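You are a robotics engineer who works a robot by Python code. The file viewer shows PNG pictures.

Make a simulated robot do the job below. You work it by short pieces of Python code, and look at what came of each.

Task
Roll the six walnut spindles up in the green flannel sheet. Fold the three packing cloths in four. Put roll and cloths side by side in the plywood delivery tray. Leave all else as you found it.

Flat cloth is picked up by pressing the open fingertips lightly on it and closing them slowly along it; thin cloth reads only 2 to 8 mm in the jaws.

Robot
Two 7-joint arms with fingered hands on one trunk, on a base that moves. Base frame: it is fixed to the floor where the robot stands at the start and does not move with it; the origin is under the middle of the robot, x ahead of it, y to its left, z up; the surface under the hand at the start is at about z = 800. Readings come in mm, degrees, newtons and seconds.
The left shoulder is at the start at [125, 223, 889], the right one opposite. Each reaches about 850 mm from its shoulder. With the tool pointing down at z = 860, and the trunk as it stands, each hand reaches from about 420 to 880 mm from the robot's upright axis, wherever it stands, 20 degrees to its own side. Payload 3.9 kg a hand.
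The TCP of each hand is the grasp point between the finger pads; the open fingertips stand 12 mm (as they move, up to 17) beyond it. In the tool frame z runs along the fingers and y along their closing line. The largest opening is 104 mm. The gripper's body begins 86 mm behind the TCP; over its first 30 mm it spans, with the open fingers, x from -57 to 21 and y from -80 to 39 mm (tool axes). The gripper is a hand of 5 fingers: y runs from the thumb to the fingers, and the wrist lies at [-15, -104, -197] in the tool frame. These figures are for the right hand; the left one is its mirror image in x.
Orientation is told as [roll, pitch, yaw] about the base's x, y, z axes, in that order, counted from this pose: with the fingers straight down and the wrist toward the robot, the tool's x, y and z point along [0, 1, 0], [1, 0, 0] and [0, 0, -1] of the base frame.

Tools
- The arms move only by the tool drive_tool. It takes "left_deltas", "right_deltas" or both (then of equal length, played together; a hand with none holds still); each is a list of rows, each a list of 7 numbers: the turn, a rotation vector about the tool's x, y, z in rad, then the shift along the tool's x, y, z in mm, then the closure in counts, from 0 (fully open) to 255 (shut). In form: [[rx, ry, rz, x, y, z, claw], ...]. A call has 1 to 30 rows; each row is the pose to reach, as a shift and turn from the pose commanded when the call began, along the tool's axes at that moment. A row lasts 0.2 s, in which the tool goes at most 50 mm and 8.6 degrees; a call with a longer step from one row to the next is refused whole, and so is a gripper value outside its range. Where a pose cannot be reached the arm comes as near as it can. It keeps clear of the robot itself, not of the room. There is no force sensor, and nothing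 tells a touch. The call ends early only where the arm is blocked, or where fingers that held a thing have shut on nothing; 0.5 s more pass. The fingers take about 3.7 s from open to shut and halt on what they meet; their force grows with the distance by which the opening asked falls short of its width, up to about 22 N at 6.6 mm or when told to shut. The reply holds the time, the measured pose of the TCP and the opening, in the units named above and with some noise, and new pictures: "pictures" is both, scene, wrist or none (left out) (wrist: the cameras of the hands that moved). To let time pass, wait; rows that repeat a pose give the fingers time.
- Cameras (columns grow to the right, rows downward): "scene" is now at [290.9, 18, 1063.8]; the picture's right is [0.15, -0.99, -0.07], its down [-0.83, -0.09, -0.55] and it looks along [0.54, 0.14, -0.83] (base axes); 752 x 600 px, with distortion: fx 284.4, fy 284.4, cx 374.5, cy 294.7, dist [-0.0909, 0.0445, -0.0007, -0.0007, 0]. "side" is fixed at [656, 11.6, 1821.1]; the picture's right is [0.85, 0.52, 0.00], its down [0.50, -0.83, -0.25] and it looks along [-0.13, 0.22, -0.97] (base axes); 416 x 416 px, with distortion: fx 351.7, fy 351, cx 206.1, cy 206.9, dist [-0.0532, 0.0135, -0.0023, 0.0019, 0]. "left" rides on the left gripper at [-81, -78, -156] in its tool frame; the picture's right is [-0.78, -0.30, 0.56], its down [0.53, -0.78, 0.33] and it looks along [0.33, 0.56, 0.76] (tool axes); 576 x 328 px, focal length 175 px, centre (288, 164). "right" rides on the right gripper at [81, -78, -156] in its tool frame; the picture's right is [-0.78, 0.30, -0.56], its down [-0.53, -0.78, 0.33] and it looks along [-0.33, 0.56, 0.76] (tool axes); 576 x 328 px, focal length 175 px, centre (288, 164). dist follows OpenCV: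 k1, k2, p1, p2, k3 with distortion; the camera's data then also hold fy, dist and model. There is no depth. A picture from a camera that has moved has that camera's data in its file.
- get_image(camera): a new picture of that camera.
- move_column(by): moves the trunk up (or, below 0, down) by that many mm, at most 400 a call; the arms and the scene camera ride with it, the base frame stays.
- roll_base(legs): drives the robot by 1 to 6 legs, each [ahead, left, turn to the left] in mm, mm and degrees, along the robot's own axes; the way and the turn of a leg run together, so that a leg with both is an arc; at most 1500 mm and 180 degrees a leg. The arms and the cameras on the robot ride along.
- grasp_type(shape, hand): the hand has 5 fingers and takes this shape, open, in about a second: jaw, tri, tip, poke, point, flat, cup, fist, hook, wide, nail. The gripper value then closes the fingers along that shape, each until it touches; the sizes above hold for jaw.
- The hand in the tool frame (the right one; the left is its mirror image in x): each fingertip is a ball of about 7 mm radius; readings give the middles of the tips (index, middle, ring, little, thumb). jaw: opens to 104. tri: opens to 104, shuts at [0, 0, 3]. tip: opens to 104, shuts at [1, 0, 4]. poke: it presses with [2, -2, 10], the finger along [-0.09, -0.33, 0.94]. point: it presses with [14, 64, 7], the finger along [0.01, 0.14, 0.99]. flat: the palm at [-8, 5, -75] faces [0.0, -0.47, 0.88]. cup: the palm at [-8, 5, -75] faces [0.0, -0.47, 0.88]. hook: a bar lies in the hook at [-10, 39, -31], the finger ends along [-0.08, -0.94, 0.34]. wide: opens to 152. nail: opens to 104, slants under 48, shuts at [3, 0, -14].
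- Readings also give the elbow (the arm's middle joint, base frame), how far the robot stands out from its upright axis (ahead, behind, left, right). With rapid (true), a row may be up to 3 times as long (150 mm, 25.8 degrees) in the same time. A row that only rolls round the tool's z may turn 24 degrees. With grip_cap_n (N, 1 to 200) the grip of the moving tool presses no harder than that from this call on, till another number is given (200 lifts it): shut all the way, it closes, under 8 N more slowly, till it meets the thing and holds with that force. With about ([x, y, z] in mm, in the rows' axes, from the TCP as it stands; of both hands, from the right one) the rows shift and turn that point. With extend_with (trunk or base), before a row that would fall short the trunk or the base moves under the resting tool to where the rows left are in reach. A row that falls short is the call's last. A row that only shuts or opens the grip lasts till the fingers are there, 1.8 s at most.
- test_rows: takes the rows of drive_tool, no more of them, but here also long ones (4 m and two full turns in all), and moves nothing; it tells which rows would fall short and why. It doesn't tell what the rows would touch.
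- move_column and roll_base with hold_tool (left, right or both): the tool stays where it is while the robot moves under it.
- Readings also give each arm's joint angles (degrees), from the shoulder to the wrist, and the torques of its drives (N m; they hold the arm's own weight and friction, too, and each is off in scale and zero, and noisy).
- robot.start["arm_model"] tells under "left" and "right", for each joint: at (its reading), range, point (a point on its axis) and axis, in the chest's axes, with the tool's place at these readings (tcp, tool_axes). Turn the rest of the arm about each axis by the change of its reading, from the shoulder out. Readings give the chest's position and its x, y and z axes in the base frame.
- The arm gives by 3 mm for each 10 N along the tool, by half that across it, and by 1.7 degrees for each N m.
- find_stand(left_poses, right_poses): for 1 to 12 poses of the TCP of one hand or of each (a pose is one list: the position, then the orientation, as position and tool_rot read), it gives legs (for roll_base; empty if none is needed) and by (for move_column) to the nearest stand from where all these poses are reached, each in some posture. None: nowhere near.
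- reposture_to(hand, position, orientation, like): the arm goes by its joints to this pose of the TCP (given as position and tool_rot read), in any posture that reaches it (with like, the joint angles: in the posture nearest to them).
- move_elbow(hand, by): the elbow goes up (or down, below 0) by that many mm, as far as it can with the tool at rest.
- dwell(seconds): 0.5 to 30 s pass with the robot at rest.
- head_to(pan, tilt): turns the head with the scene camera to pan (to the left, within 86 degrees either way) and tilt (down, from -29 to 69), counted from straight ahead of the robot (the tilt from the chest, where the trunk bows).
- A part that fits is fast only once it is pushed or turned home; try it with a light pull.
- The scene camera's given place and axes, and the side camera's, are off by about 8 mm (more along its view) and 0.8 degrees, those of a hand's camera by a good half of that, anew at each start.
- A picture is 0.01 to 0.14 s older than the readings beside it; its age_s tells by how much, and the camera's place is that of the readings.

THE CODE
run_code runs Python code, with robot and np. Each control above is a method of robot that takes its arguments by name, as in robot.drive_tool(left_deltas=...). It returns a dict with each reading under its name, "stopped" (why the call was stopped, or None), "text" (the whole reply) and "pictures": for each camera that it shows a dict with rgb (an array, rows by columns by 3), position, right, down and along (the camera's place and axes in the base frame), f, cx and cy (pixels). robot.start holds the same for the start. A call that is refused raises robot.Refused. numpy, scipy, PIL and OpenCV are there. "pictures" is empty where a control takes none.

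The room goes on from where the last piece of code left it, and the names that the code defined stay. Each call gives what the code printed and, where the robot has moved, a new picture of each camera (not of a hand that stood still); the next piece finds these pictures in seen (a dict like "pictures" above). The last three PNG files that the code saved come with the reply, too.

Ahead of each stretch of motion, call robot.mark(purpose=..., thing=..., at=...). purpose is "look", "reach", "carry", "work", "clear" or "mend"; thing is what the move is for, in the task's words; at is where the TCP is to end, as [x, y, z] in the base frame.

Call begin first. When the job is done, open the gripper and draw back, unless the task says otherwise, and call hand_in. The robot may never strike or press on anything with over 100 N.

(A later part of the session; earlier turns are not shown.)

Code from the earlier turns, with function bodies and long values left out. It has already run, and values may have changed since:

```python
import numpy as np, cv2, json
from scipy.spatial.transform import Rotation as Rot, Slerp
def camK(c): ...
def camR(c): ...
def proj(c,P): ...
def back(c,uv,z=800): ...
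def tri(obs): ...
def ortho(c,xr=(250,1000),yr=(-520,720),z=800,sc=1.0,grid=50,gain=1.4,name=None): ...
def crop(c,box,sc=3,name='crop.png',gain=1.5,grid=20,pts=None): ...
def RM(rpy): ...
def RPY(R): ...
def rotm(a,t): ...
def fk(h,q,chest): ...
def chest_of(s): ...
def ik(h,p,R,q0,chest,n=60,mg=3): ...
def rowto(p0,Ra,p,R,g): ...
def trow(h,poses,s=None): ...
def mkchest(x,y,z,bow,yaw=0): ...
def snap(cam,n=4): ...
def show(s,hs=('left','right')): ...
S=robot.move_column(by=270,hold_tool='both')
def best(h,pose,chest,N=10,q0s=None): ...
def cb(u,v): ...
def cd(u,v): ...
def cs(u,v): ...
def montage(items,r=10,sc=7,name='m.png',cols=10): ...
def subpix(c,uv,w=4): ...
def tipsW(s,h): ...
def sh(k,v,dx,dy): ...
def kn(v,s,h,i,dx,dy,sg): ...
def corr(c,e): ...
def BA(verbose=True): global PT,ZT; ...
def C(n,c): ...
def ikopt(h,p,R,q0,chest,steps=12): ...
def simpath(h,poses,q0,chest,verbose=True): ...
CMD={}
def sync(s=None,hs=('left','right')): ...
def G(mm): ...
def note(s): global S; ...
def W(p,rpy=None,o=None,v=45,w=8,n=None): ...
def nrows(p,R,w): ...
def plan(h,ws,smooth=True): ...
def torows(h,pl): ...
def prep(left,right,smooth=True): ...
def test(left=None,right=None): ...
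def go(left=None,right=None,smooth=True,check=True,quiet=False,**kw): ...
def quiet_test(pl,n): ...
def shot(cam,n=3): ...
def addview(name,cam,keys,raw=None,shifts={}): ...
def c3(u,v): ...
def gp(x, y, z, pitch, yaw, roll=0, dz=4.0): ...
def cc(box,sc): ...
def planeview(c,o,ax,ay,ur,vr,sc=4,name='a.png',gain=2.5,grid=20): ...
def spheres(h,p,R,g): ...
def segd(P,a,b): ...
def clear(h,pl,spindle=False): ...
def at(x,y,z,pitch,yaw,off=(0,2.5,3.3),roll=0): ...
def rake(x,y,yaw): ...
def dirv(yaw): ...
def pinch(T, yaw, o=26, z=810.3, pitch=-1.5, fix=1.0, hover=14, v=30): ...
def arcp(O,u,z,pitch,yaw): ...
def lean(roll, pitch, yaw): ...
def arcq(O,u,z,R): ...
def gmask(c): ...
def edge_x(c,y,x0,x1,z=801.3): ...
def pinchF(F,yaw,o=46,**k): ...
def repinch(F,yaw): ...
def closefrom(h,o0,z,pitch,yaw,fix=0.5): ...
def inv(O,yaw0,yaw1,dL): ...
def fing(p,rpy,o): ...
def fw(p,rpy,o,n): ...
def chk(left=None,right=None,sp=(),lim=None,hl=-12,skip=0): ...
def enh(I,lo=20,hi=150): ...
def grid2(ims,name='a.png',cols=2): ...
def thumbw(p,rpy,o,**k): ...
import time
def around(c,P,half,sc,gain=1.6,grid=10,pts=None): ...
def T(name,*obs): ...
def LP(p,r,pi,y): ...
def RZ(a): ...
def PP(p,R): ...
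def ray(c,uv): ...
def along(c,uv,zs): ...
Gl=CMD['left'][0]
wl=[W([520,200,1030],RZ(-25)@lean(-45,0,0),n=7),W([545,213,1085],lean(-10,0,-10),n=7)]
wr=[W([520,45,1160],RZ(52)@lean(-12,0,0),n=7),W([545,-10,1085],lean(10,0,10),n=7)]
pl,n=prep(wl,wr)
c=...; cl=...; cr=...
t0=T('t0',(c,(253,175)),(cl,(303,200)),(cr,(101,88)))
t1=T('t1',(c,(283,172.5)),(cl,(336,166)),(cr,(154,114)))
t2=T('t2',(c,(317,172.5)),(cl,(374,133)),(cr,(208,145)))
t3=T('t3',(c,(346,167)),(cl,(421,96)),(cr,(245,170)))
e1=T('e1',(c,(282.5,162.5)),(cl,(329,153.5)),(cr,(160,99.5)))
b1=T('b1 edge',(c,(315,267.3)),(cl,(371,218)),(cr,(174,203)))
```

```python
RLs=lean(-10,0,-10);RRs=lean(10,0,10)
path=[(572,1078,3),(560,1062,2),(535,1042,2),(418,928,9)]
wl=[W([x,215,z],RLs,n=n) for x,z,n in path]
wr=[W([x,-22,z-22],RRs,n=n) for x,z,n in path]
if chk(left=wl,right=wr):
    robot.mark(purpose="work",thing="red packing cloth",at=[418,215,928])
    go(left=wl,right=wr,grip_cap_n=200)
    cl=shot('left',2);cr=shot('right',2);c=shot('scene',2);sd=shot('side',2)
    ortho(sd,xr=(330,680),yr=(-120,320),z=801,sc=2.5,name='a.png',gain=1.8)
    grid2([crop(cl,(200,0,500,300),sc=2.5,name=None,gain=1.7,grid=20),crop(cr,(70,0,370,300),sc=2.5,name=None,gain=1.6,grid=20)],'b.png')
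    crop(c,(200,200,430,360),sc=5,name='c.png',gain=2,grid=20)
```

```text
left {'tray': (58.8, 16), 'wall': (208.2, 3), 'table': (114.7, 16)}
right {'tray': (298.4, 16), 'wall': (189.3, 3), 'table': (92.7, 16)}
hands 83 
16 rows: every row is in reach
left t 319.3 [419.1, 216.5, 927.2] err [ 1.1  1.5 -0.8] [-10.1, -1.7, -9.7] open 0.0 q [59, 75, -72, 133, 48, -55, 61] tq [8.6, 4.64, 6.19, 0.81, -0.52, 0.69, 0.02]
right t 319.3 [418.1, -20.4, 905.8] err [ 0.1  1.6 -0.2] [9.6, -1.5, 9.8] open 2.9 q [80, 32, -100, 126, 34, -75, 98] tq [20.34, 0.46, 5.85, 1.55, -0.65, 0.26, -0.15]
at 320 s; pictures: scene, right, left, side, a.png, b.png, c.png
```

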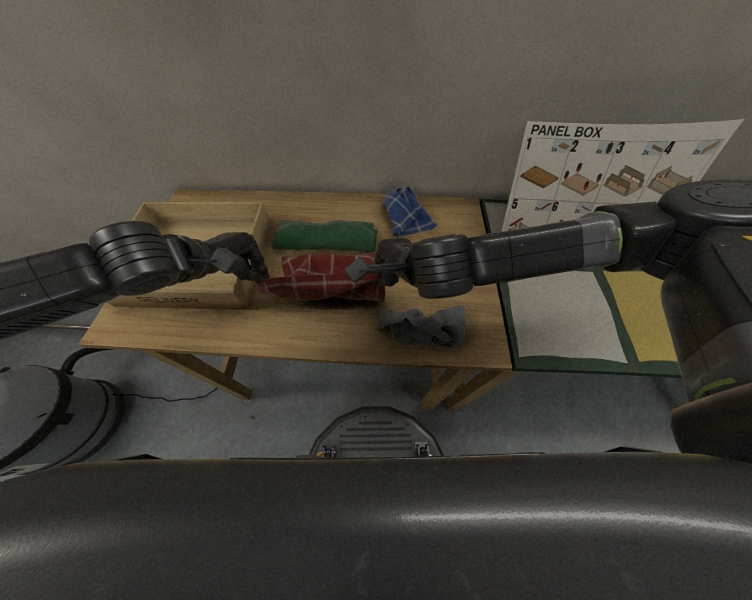

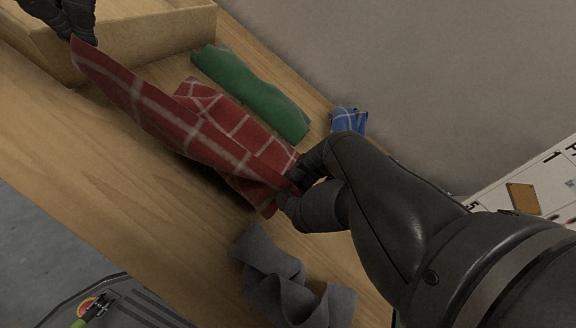

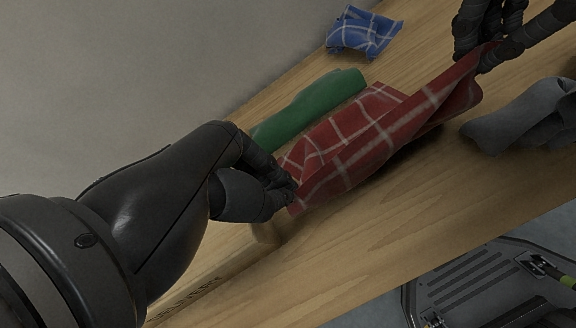

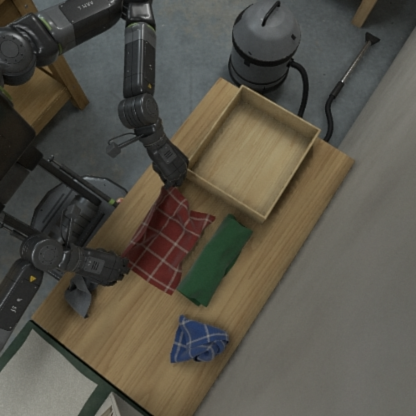

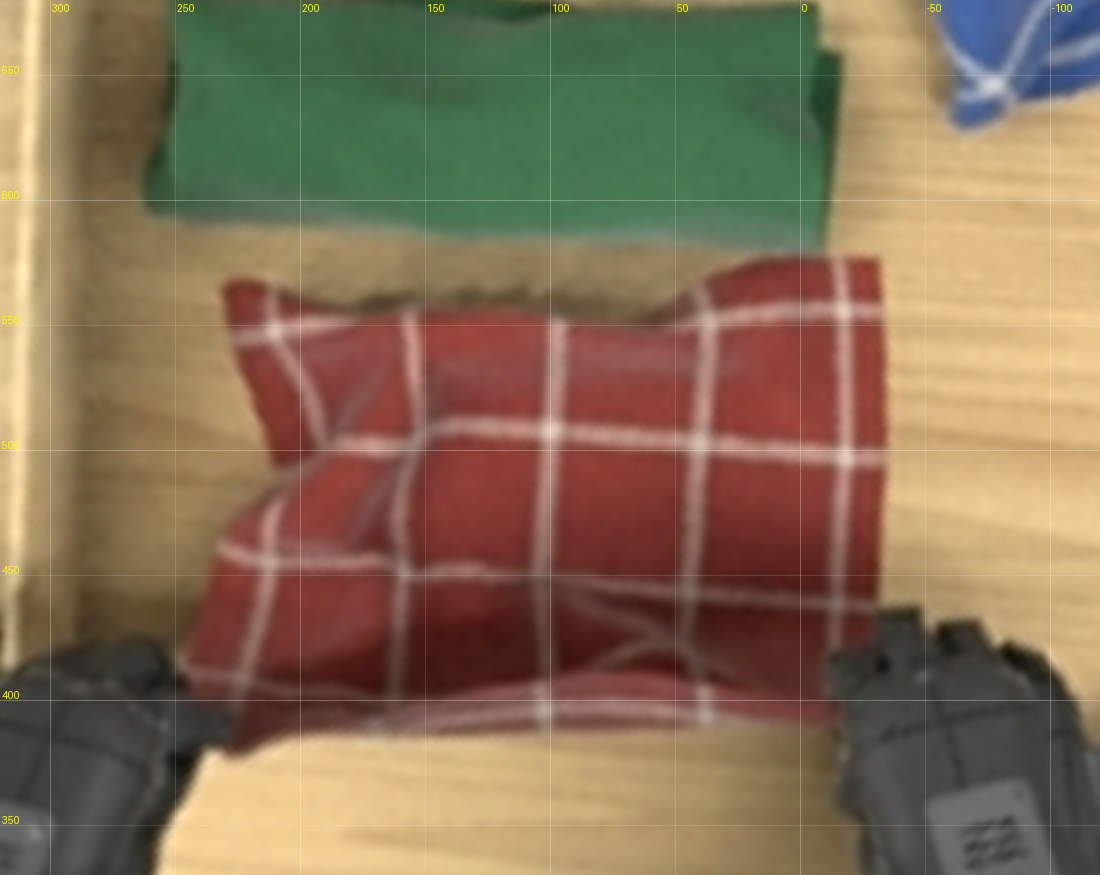

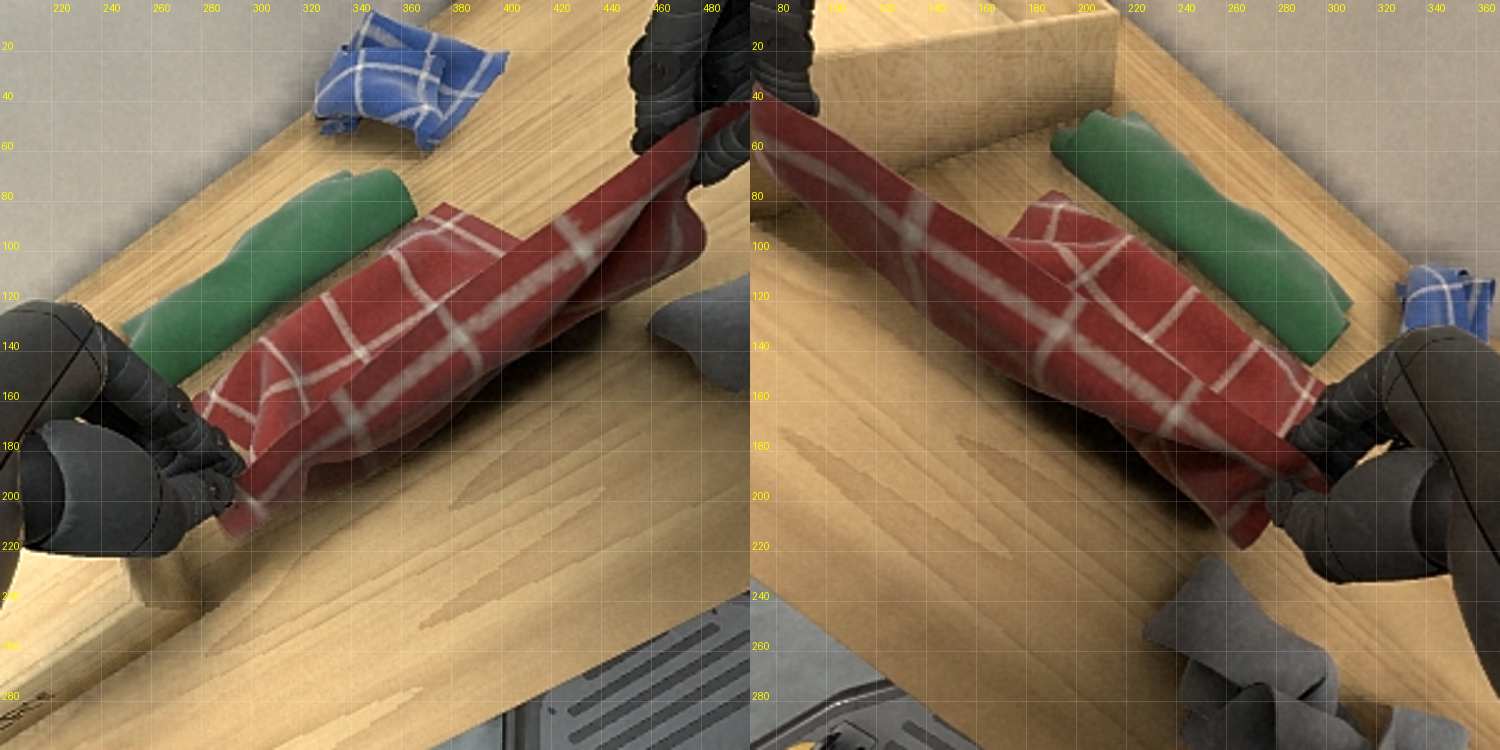

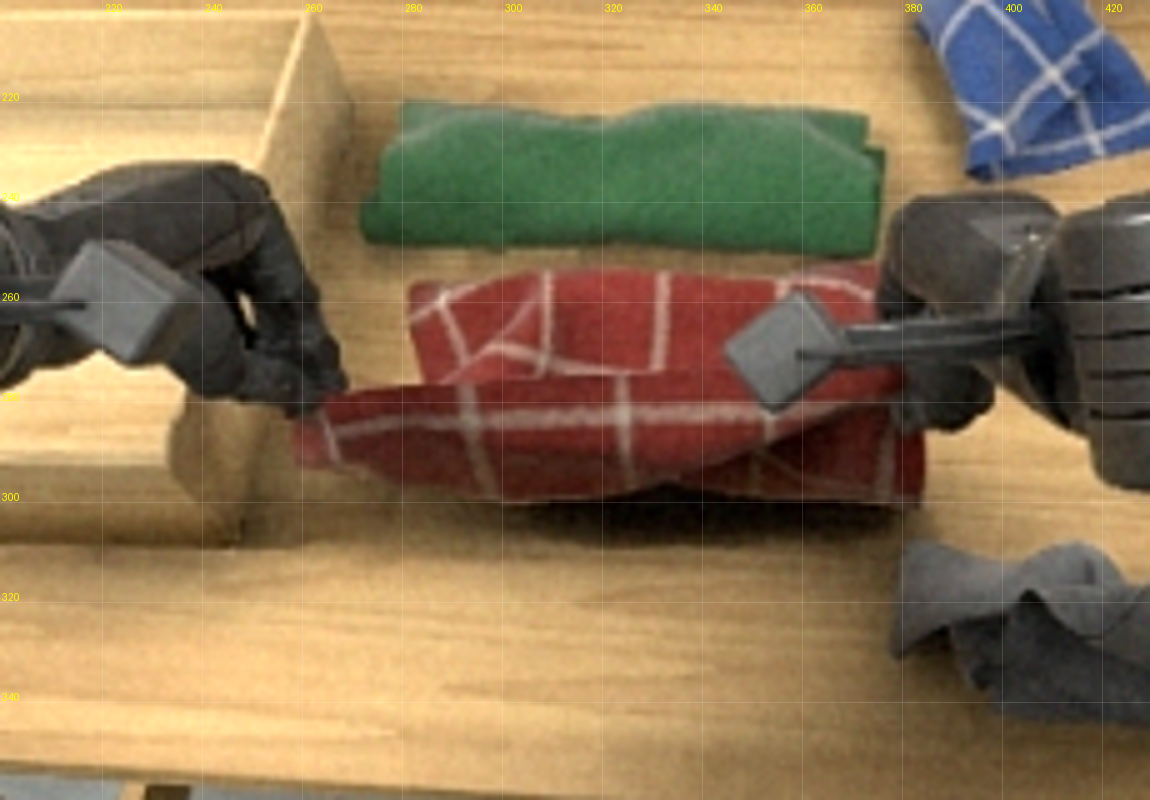

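```python
RLs=lean(-8,20,-22);RRs=lean(12,20,12)
path=[(395,8,950,3),(372,16,972,3),(350,23,980,3)]
wl=[W([x,215+dy,z+3],R,n=n) for (x,dy,z,n),R in zip(path,[lean(-9,7,-14),lean(-8,14,-18),RLs])]
wr=[W([x,-22+dy,z-22],R,n=n) for (x,dy,z,n),R in zip(path,[lean(11,7,11),lean(12,14,12),RRs])]
if chk(left=wl,right=wr):
    robot.mark(purpose="work",thing="red packing cloth",at=[350,238,983])
    go(left=wl,right=wr,grip_cap_n=200)
    cl=shot('left',2);cr=shot('right',2);c=shot('scene',2);sd=shot('side',2)
    ortho(sd,xr=(300,650),yr=(-120,320),z=801,sc=2.5,name='a.png',gain=1.8)
    grid2([crop(cl,(200,0,500,300),sc=2.5,name=None,gain=1.7,grid=20),crop(cr,(70,0,370,300),sc=2.5,name=None,gain=1.6,grid=20)],'b.png')
```

```text
left {'tray': (62.2, 1), 'wall': (362.2, 1), 'table': (118.7, 1)}
right {'tray': (289.9, 9), 'wall': (344.0, 1), 'table': (96.1, 1)}
hands 91 
9 rows: every row is in reach
left t 322.4 [350.9, 239.8, 983.1] err [0.9 1.8 0.1] [-8.0, 16.5, -24.4] open 0.0 q [72, 77, -69, 133, 84, -74, 35] tq [9.29, 2.53, 6.25, -0.26, -0.15, 0.45, 0.06]
right t 322.4 [349.9, 2.5, 958.2] err [-0.1  1.5  0.2] [11.9, 17.1, 15.7] open 2.9 q [88, 28, -92, 126, 66, -77, 91] tq [20.86, 0.15, 6.1, -0.47, -0.41, 0.21, -0.13]
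at 323 s; pictures: scene, right, left, side, a.png, b.png
```

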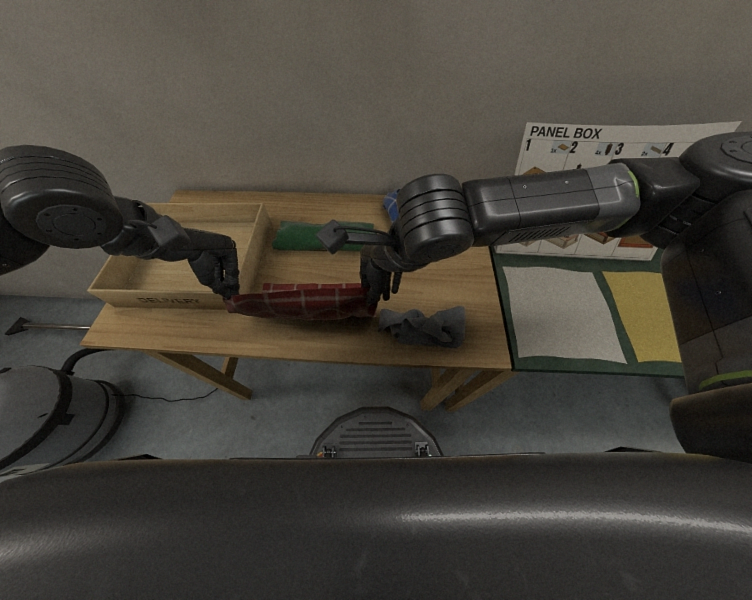

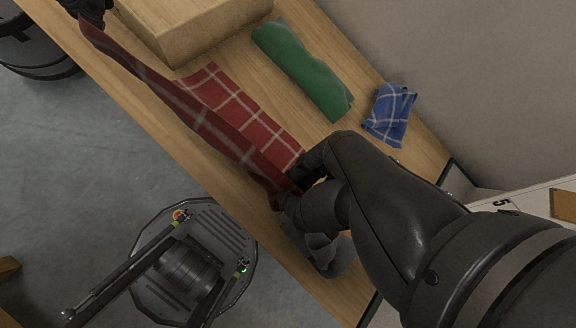

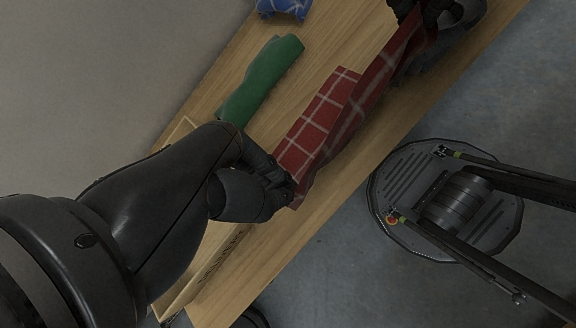

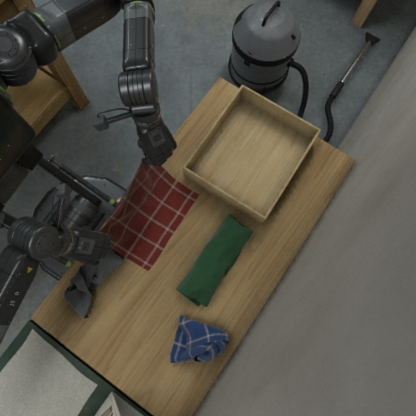

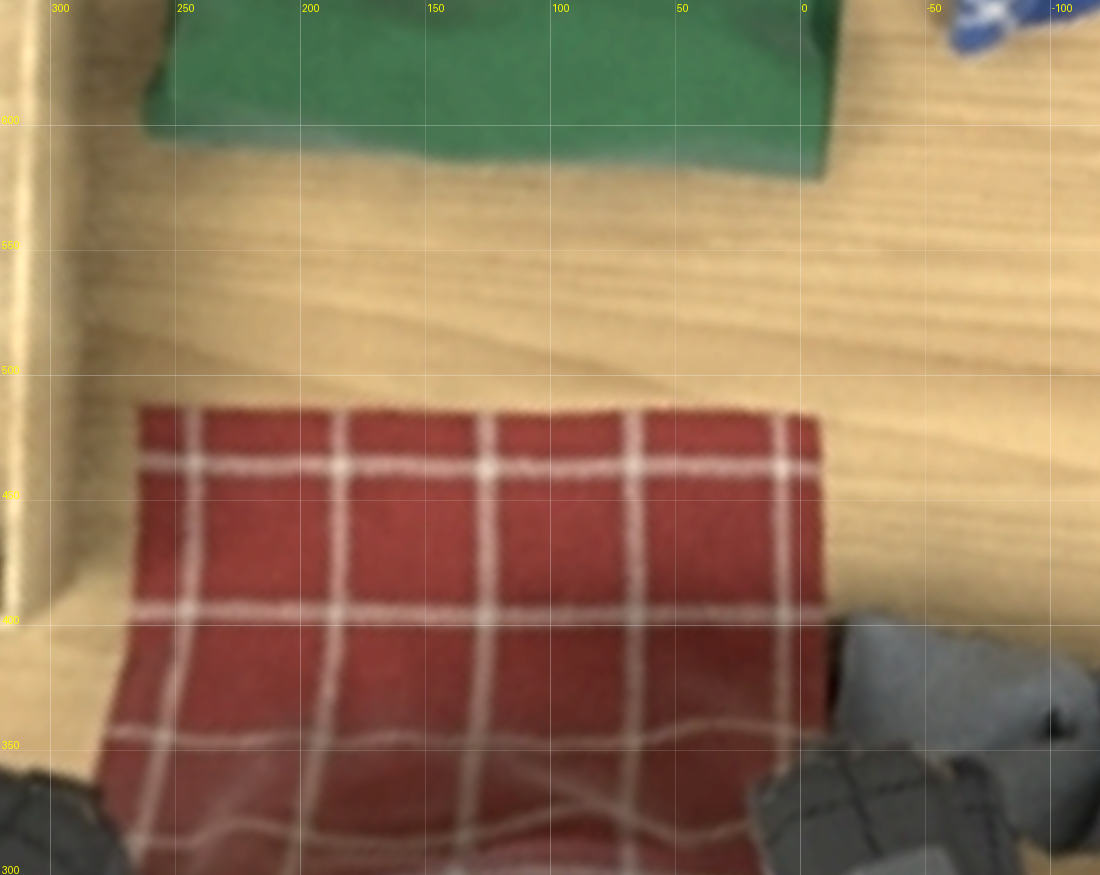

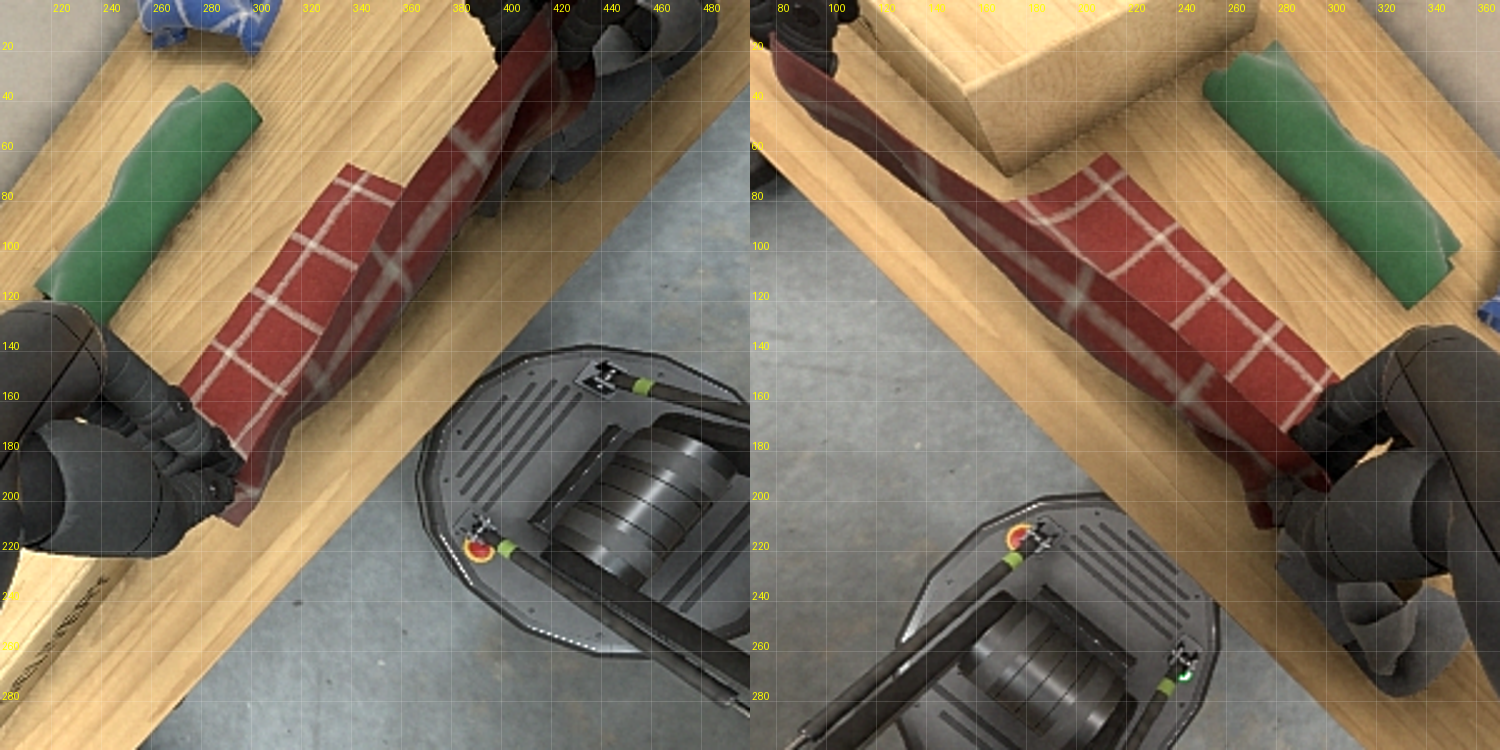

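```python
RLf=lean(3,12,-42);RRf=lean(10,14,15)
def mid(Ra,Rb,t): return Ra@Rot.from_rotvec(Rot.from_matrix(Ra.T@Rb).as_rotvec()*t).as_matrix()
Lp=[(346,243,955),(346,247,928),(380,250,922),(415,252,905),(445,253,878),(466,253,848),(475,253,828),(477,253,818)]
Rp=[(346,4,933),(346,6,906),(374,7,901),(404,8,888),(428,9,866),(445,9,842),(452,9,826),(454,9,817)]
ts=[.15,.3,.5,.7,.9,1,1,1];ns=[2,2,2,2,2,2,2,2]
wl=[W(p,mid(RLs,RLf,t),n=n) for p,t,n in zip(Lp,ts,ns)]
wr=[W(p,mid(RRs,RRf,t),n=n) for p,t,n in zip(Rp,ts,ns)]
if chk(left=wl,right=wr,lim=dict(tray=4,wall=2,table=0)):
    robot.mark(purpose="work",thing="red packing cloth",at=list(Lp[-1]))
    go(left=wl,right=wr,grip_cap_n=200)
    cl=shot('left',2);cr=shot('right',2);c=shot('scene',2);sd=shot('side',2)
    ortho(sd,xr=(300,600),yr=(-120,320),z=803,sc=2.5,name='a.png',gain=1.8)
    grid2([crop(cl,(230,30,530,300),sc=2.5,name=None,gain=1.7,grid=20),crop(cr,(70,30,370,300),sc=2.5,name=None,gain=1.6,grid=20)],'b.png')
```

```text
left {'tray': (1.8, 11), 'wall': (276.4, 16), 'table': (4.4, 16)}
right {'tray': (250.1, 16), 'wall': (289.4, 16), 'table': (2.2, 16)}
hands 91 
16 rows: every row is in reach
CLEARANCE FAILS
at 323 s; pictures: scene, side
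```

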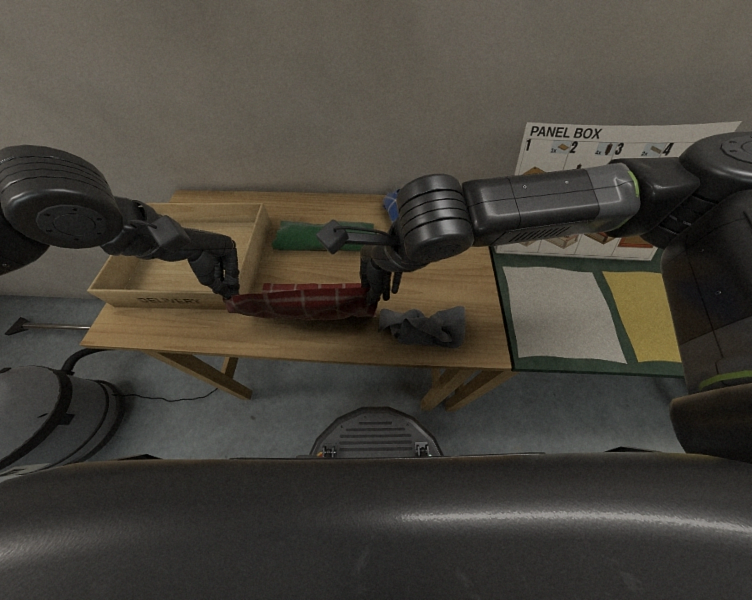

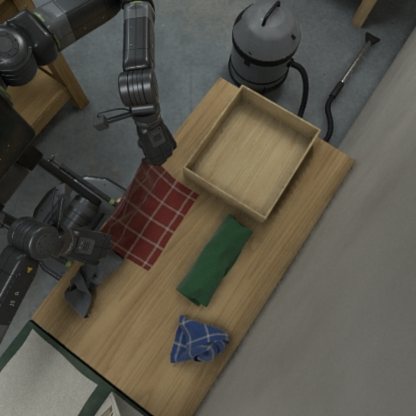

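```python
RLf=lean(9,10,-46)
Lp=[(346,243,955),(346,246,928),(380,248,922),(415,249,905),(445,249,878),(466,250,848),(475,252,828),(477,253,818)]
ts=[.2,.4,.65,.9,1,1,1,1]
wl=[W(p,mid(RLs,RLf,t),n=n) for p,t,n in zip(Lp,ts,ns)]
wr=[W(p,mid(RRs,RRf,t),n=n) for p,t,n in zip(Rp,ts,ns)]
if chk(left=wl,right=wr,lim=dict(tray=5,wall=2,table=0)):
    robot.mark(purpose="work",thing="red packing cloth",at=list(Lp[-1]))
    go(left=wl,right=wr,grip_cap_n=200)
    cl=shot('left',2);cr=shot('right',2);c=shot('scene',2);sd=shot('side',2)
    ortho(sd,xr=(300,600),yr=(-120,320),z=803,sc=2.5,name='a.png',gain=1.8)
    grid2([crop(cl,(230,30,530,300),sc=2.5,name=None,gain=1.7,grid=20),crop(cr,(70,30,370,300),sc=2.5,name=None,gain=1.6,grid=20)],'b.png')
```

```text
left {'tray': (5.5, 16), 'wall': (277.5, 16), 'table': (3.7, 16)}
right {'tray': (250.1, 16), 'wall': (289.4, 16), 'table': (2.2, 16)}
hands 89 
16 rows: every row is in reach
left t 326.7 [477.9, 253.3, 817.4] err [ 0.9  0.3 -0.6] [6.3, 16.2, -44.6] open 0.0 q [63, 57, -81, 102, 64, -58, 1] tq [13.0, 3.63, 6.74, 1.05, -0.38, 0.44, 0.01]
right t 326.7 [454.8, 9.8, 816.9] err [ 0.8  0.8 -0.1] [9.7, 11.1, 17.2] open 2.9 q [76, 23, -102, 101, 48, -58, 78] tq [22.08, 0.89, 5.74, 2.06, -0.47, 0.1, -0.11]
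at 327 s; pictures: scene, right, left, side, a.png, b.png
```

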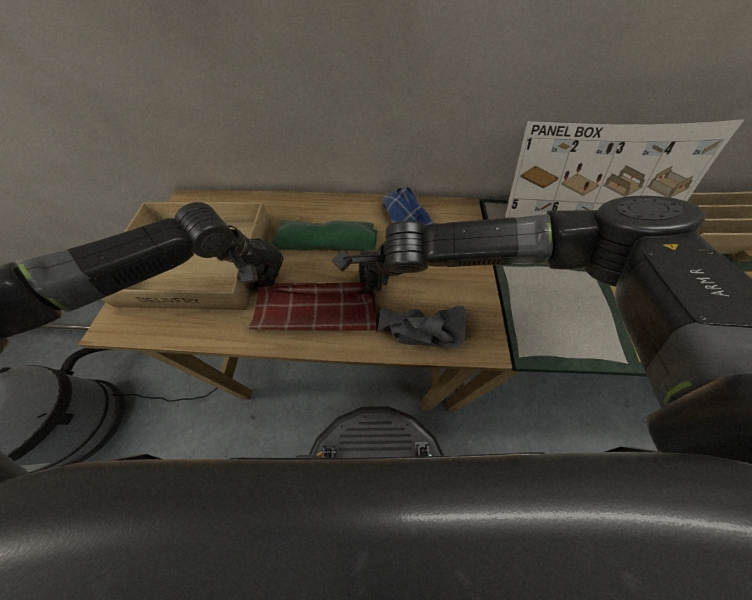

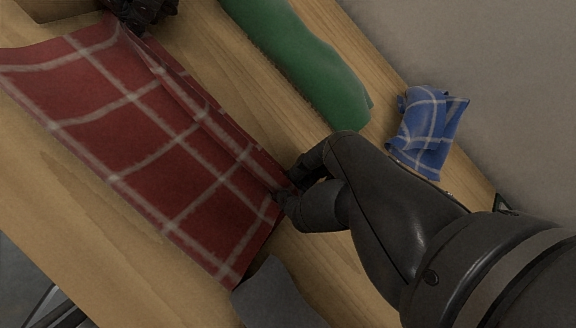

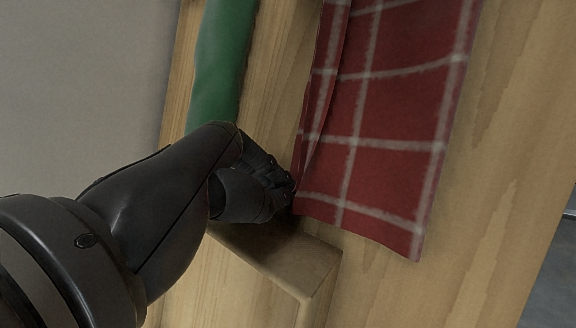

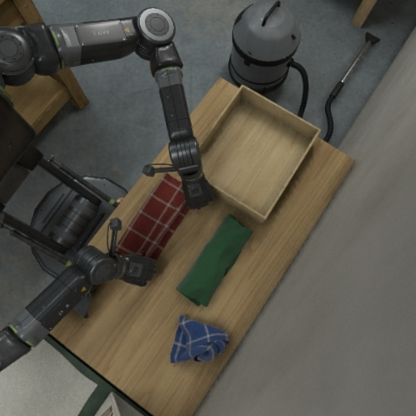

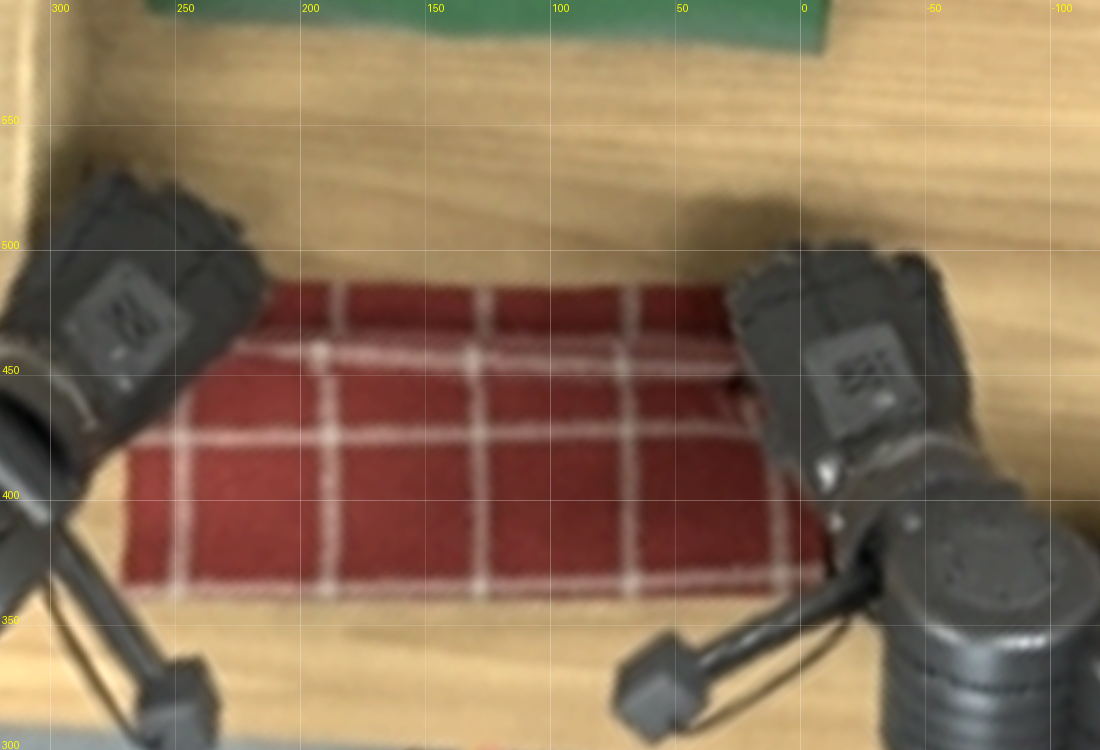

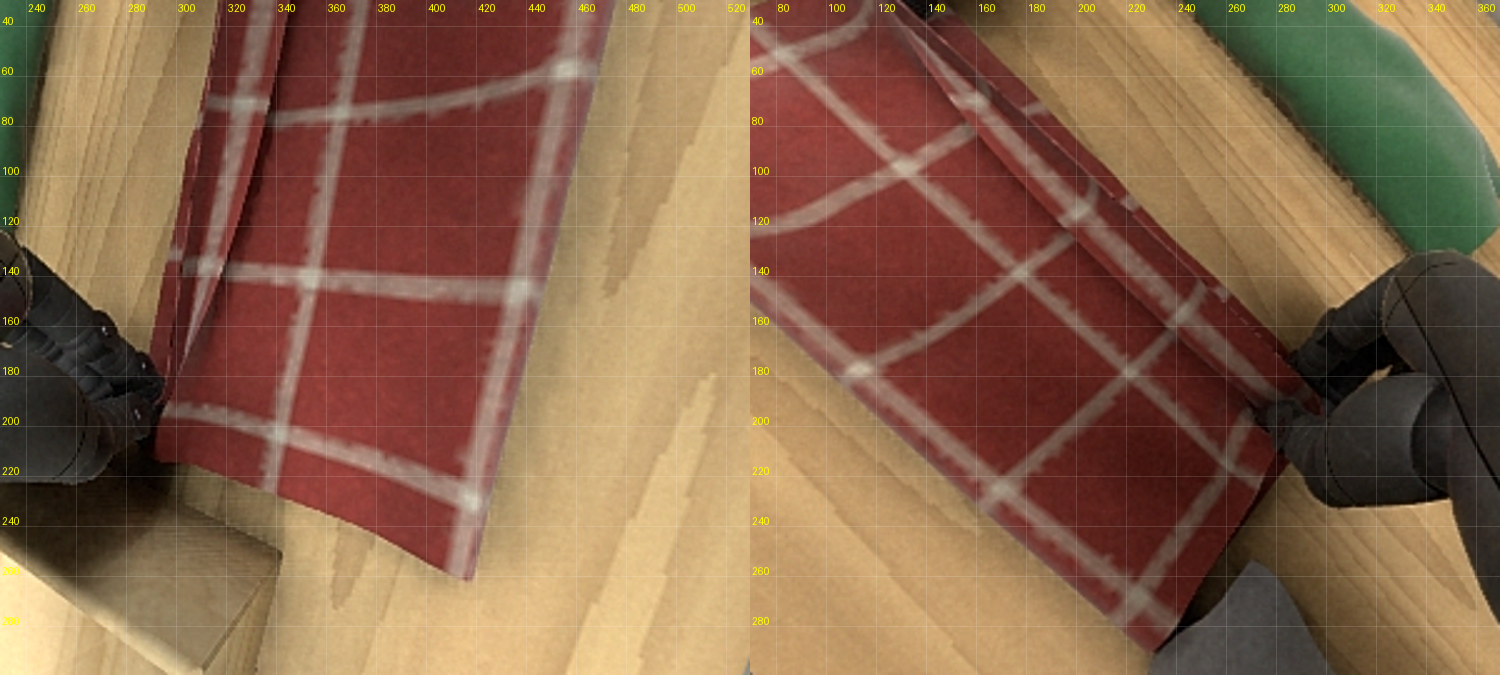

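```python
wl=[W([494,251,821],RLf,n=3)];wr=[W([474,9,820],RRf,n=3)]
print(chk(left=wl,right=wr))
go(left=wl,right=wr,grip_cap_n=200)
cl=shot('left',1);cr=shot('right',1);sd=shot('side',2)
ortho(sd,xr=(300,600),yr=(-120,320),z=803,sc=2.5,name='a.png',gain=1.8)
grid2([crop(cl,(230,30,530,300),sc=2.5,name=None,gain=1.9,grid=20),crop(cr,(70,30,370,300),sc=2.5,name=None,gain=1.9,grid=20)],'b.png')
```

```text
left {'tray': (5.7, 1), 'wall': (260.4, 3), 'table': (4.2, 1)}
right {'tray': (250.0, 2), 'wall': (269.4, 3), 'table': (2.7, 1)}
hands 92 
3 rows: every row is in reach
True
left t 327.8 [495.4, 251.5, 820.5] err [ 1.4  0.5 -0.5] [6.3, 16.2, -44.6] open 0.0 q [64, 54, -80, 99, 66, -58, -1] tq [13.68, 3.77, 6.95, 1.12, -0.31, 0.51, 0.01]
right t 327.8 [474.9, 9.7, 819.7] err [ 0.9  0.7 -0.3] [9.7, 11.1, 17.2] open 2.9 q [76, 22, -102, 97, 51, -57, 75] tq [22.13, 0.47, 5.82, 2.23, -0.58, 0.32, -0.02]
at 328 s; pictures: scene, right, left, side, a.png, b.png
```

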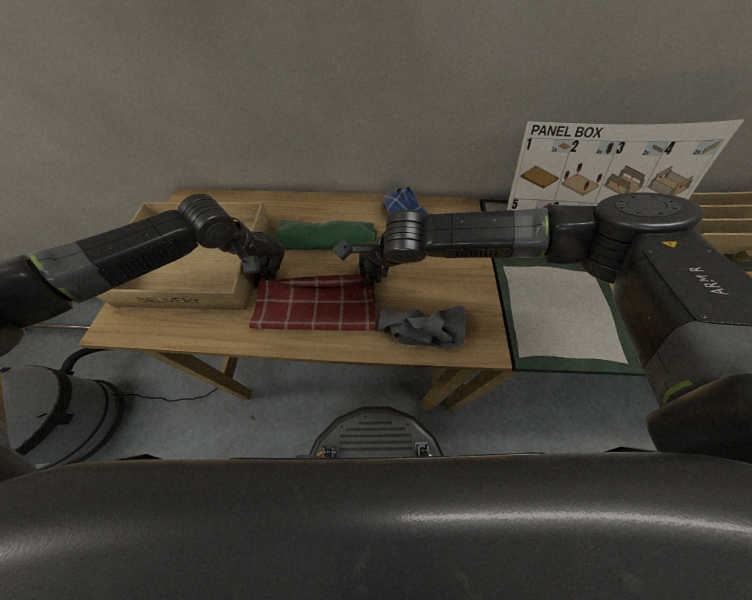

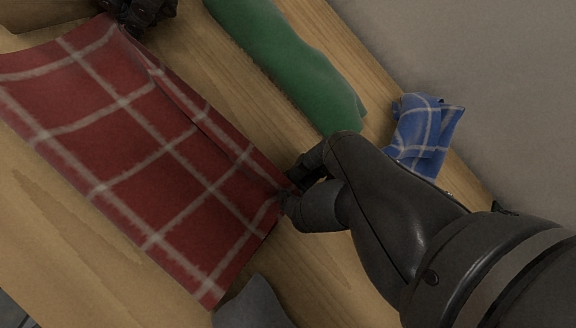

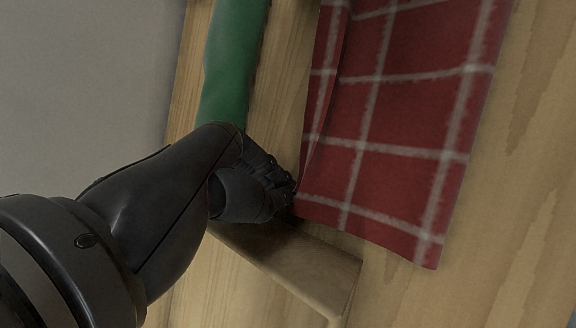

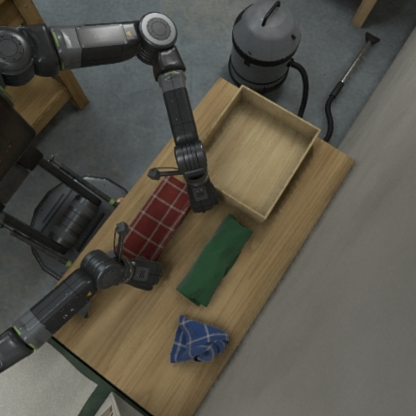

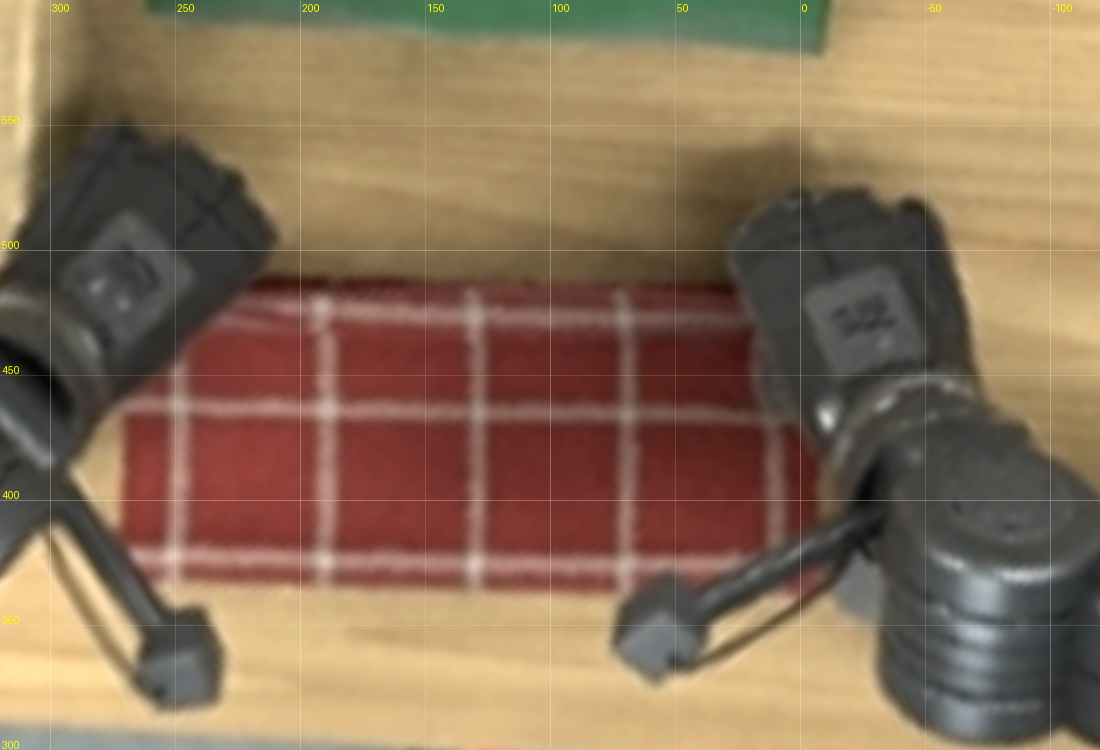

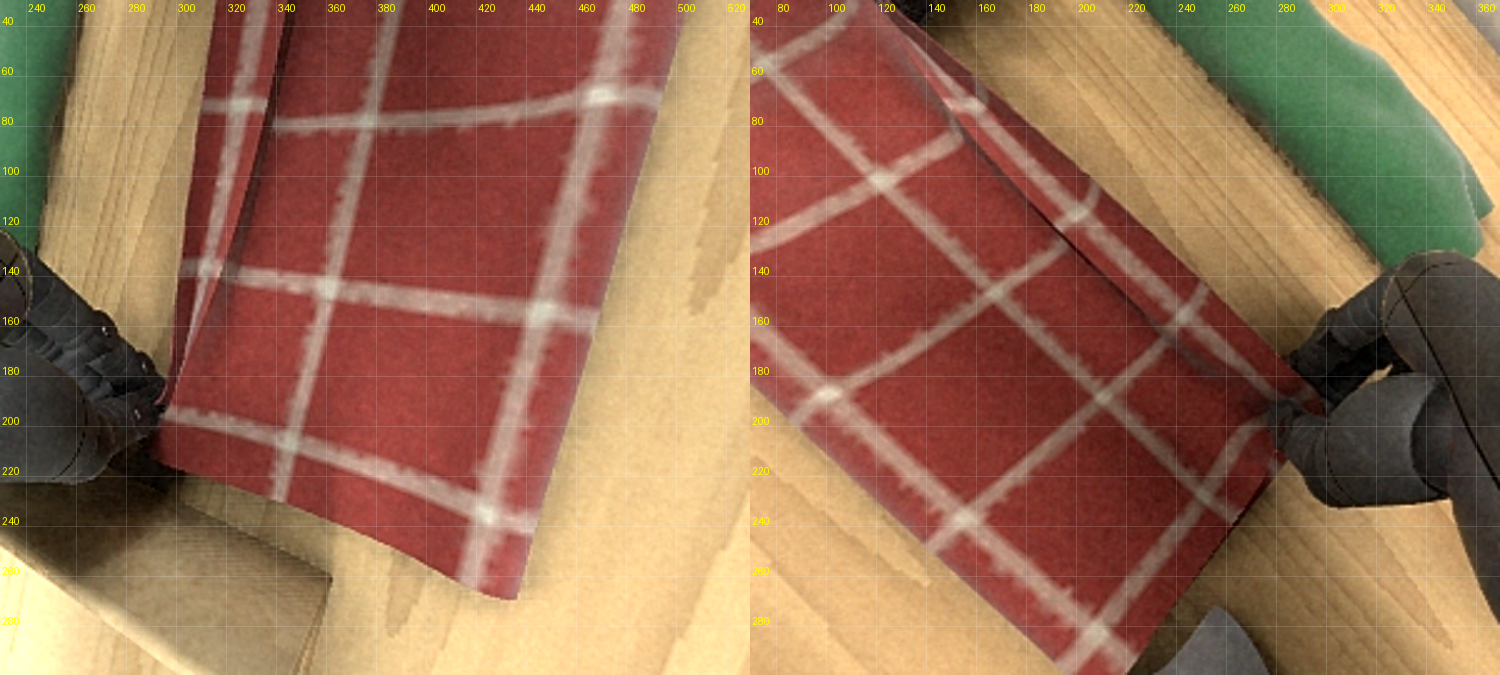

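```python
Lp=[(465,249,862),(415,248,900),(358,247,915),(388,248,908),(422,249,885),(448,249,852),(459,251,830),(462,252,819)]
Rp=[(448,9,852),(405,8,882),(356,7,894),(380,8,889),(408,8,872),(430,9,846),(439,9,828),(441,9,818)]
ns=[2,3,3,2,2,2,2,2]
wl=[W(p,RLf,n=n) for p,n in zip(Lp,ns)];wr=[W(p,RRf,n=n) for p,n in zip(Rp,ns)]
if chk(left=wl,right=wr,lim=dict(tray=5,wall=2,table=0)):
    robot.mark(purpose="mend",thing="red packing cloth, first fold",at=list(Lp[-1]))
    go(left=wl,right=wr,grip_cap_n=200)
    cl=shot('left',1);cr=shot('right',1);sd=shot('side',2)
    ortho(sd,xr=(300,600),yr=(-120,320),z=803,sc=2.5,name='a.png',gain=1.8)
    grid2([crop(cl,(230,30,530,300),sc=2.5,name=None,gain=1.9,grid=20),crop(cr,(70,30,370,300),sc=2.5,name=None,gain=1.9,grid=20)],'b.png')
```

```text
left {'tray': (7.0, 18), 'wall': (267.6, 1), 'table': (4.7, 18)}
right {'tray': (252.3, 18), 'wall': (275.9, 1), 'table': (3.2, 18)}
hands 90 
18 rows: every row is in reach
left t 331.9 [463.0, 252.3, 819.1] err [1.  0.3 0.1] [6.3, 16.2, -44.6] open 0.0 q [61, 58, -80, 106, 63, -58, 3] tq [12.57, 4.63, 6.75, 1.26, -0.33, 0.4, 0.02]
right t 331.9 [441.7, 9.7, 818.5] err [0.7 0.7 0.5] [9.6, 11.3, 17.2] open 2.9 q [76, 24, -103, 104, 47, -60, 80] tq [21.21, 0.71, 5.99, 2.14, -0.52, 0.17, -0.05]
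at 332 s; pictures: scene, right, left, side, a.png, b.png
```

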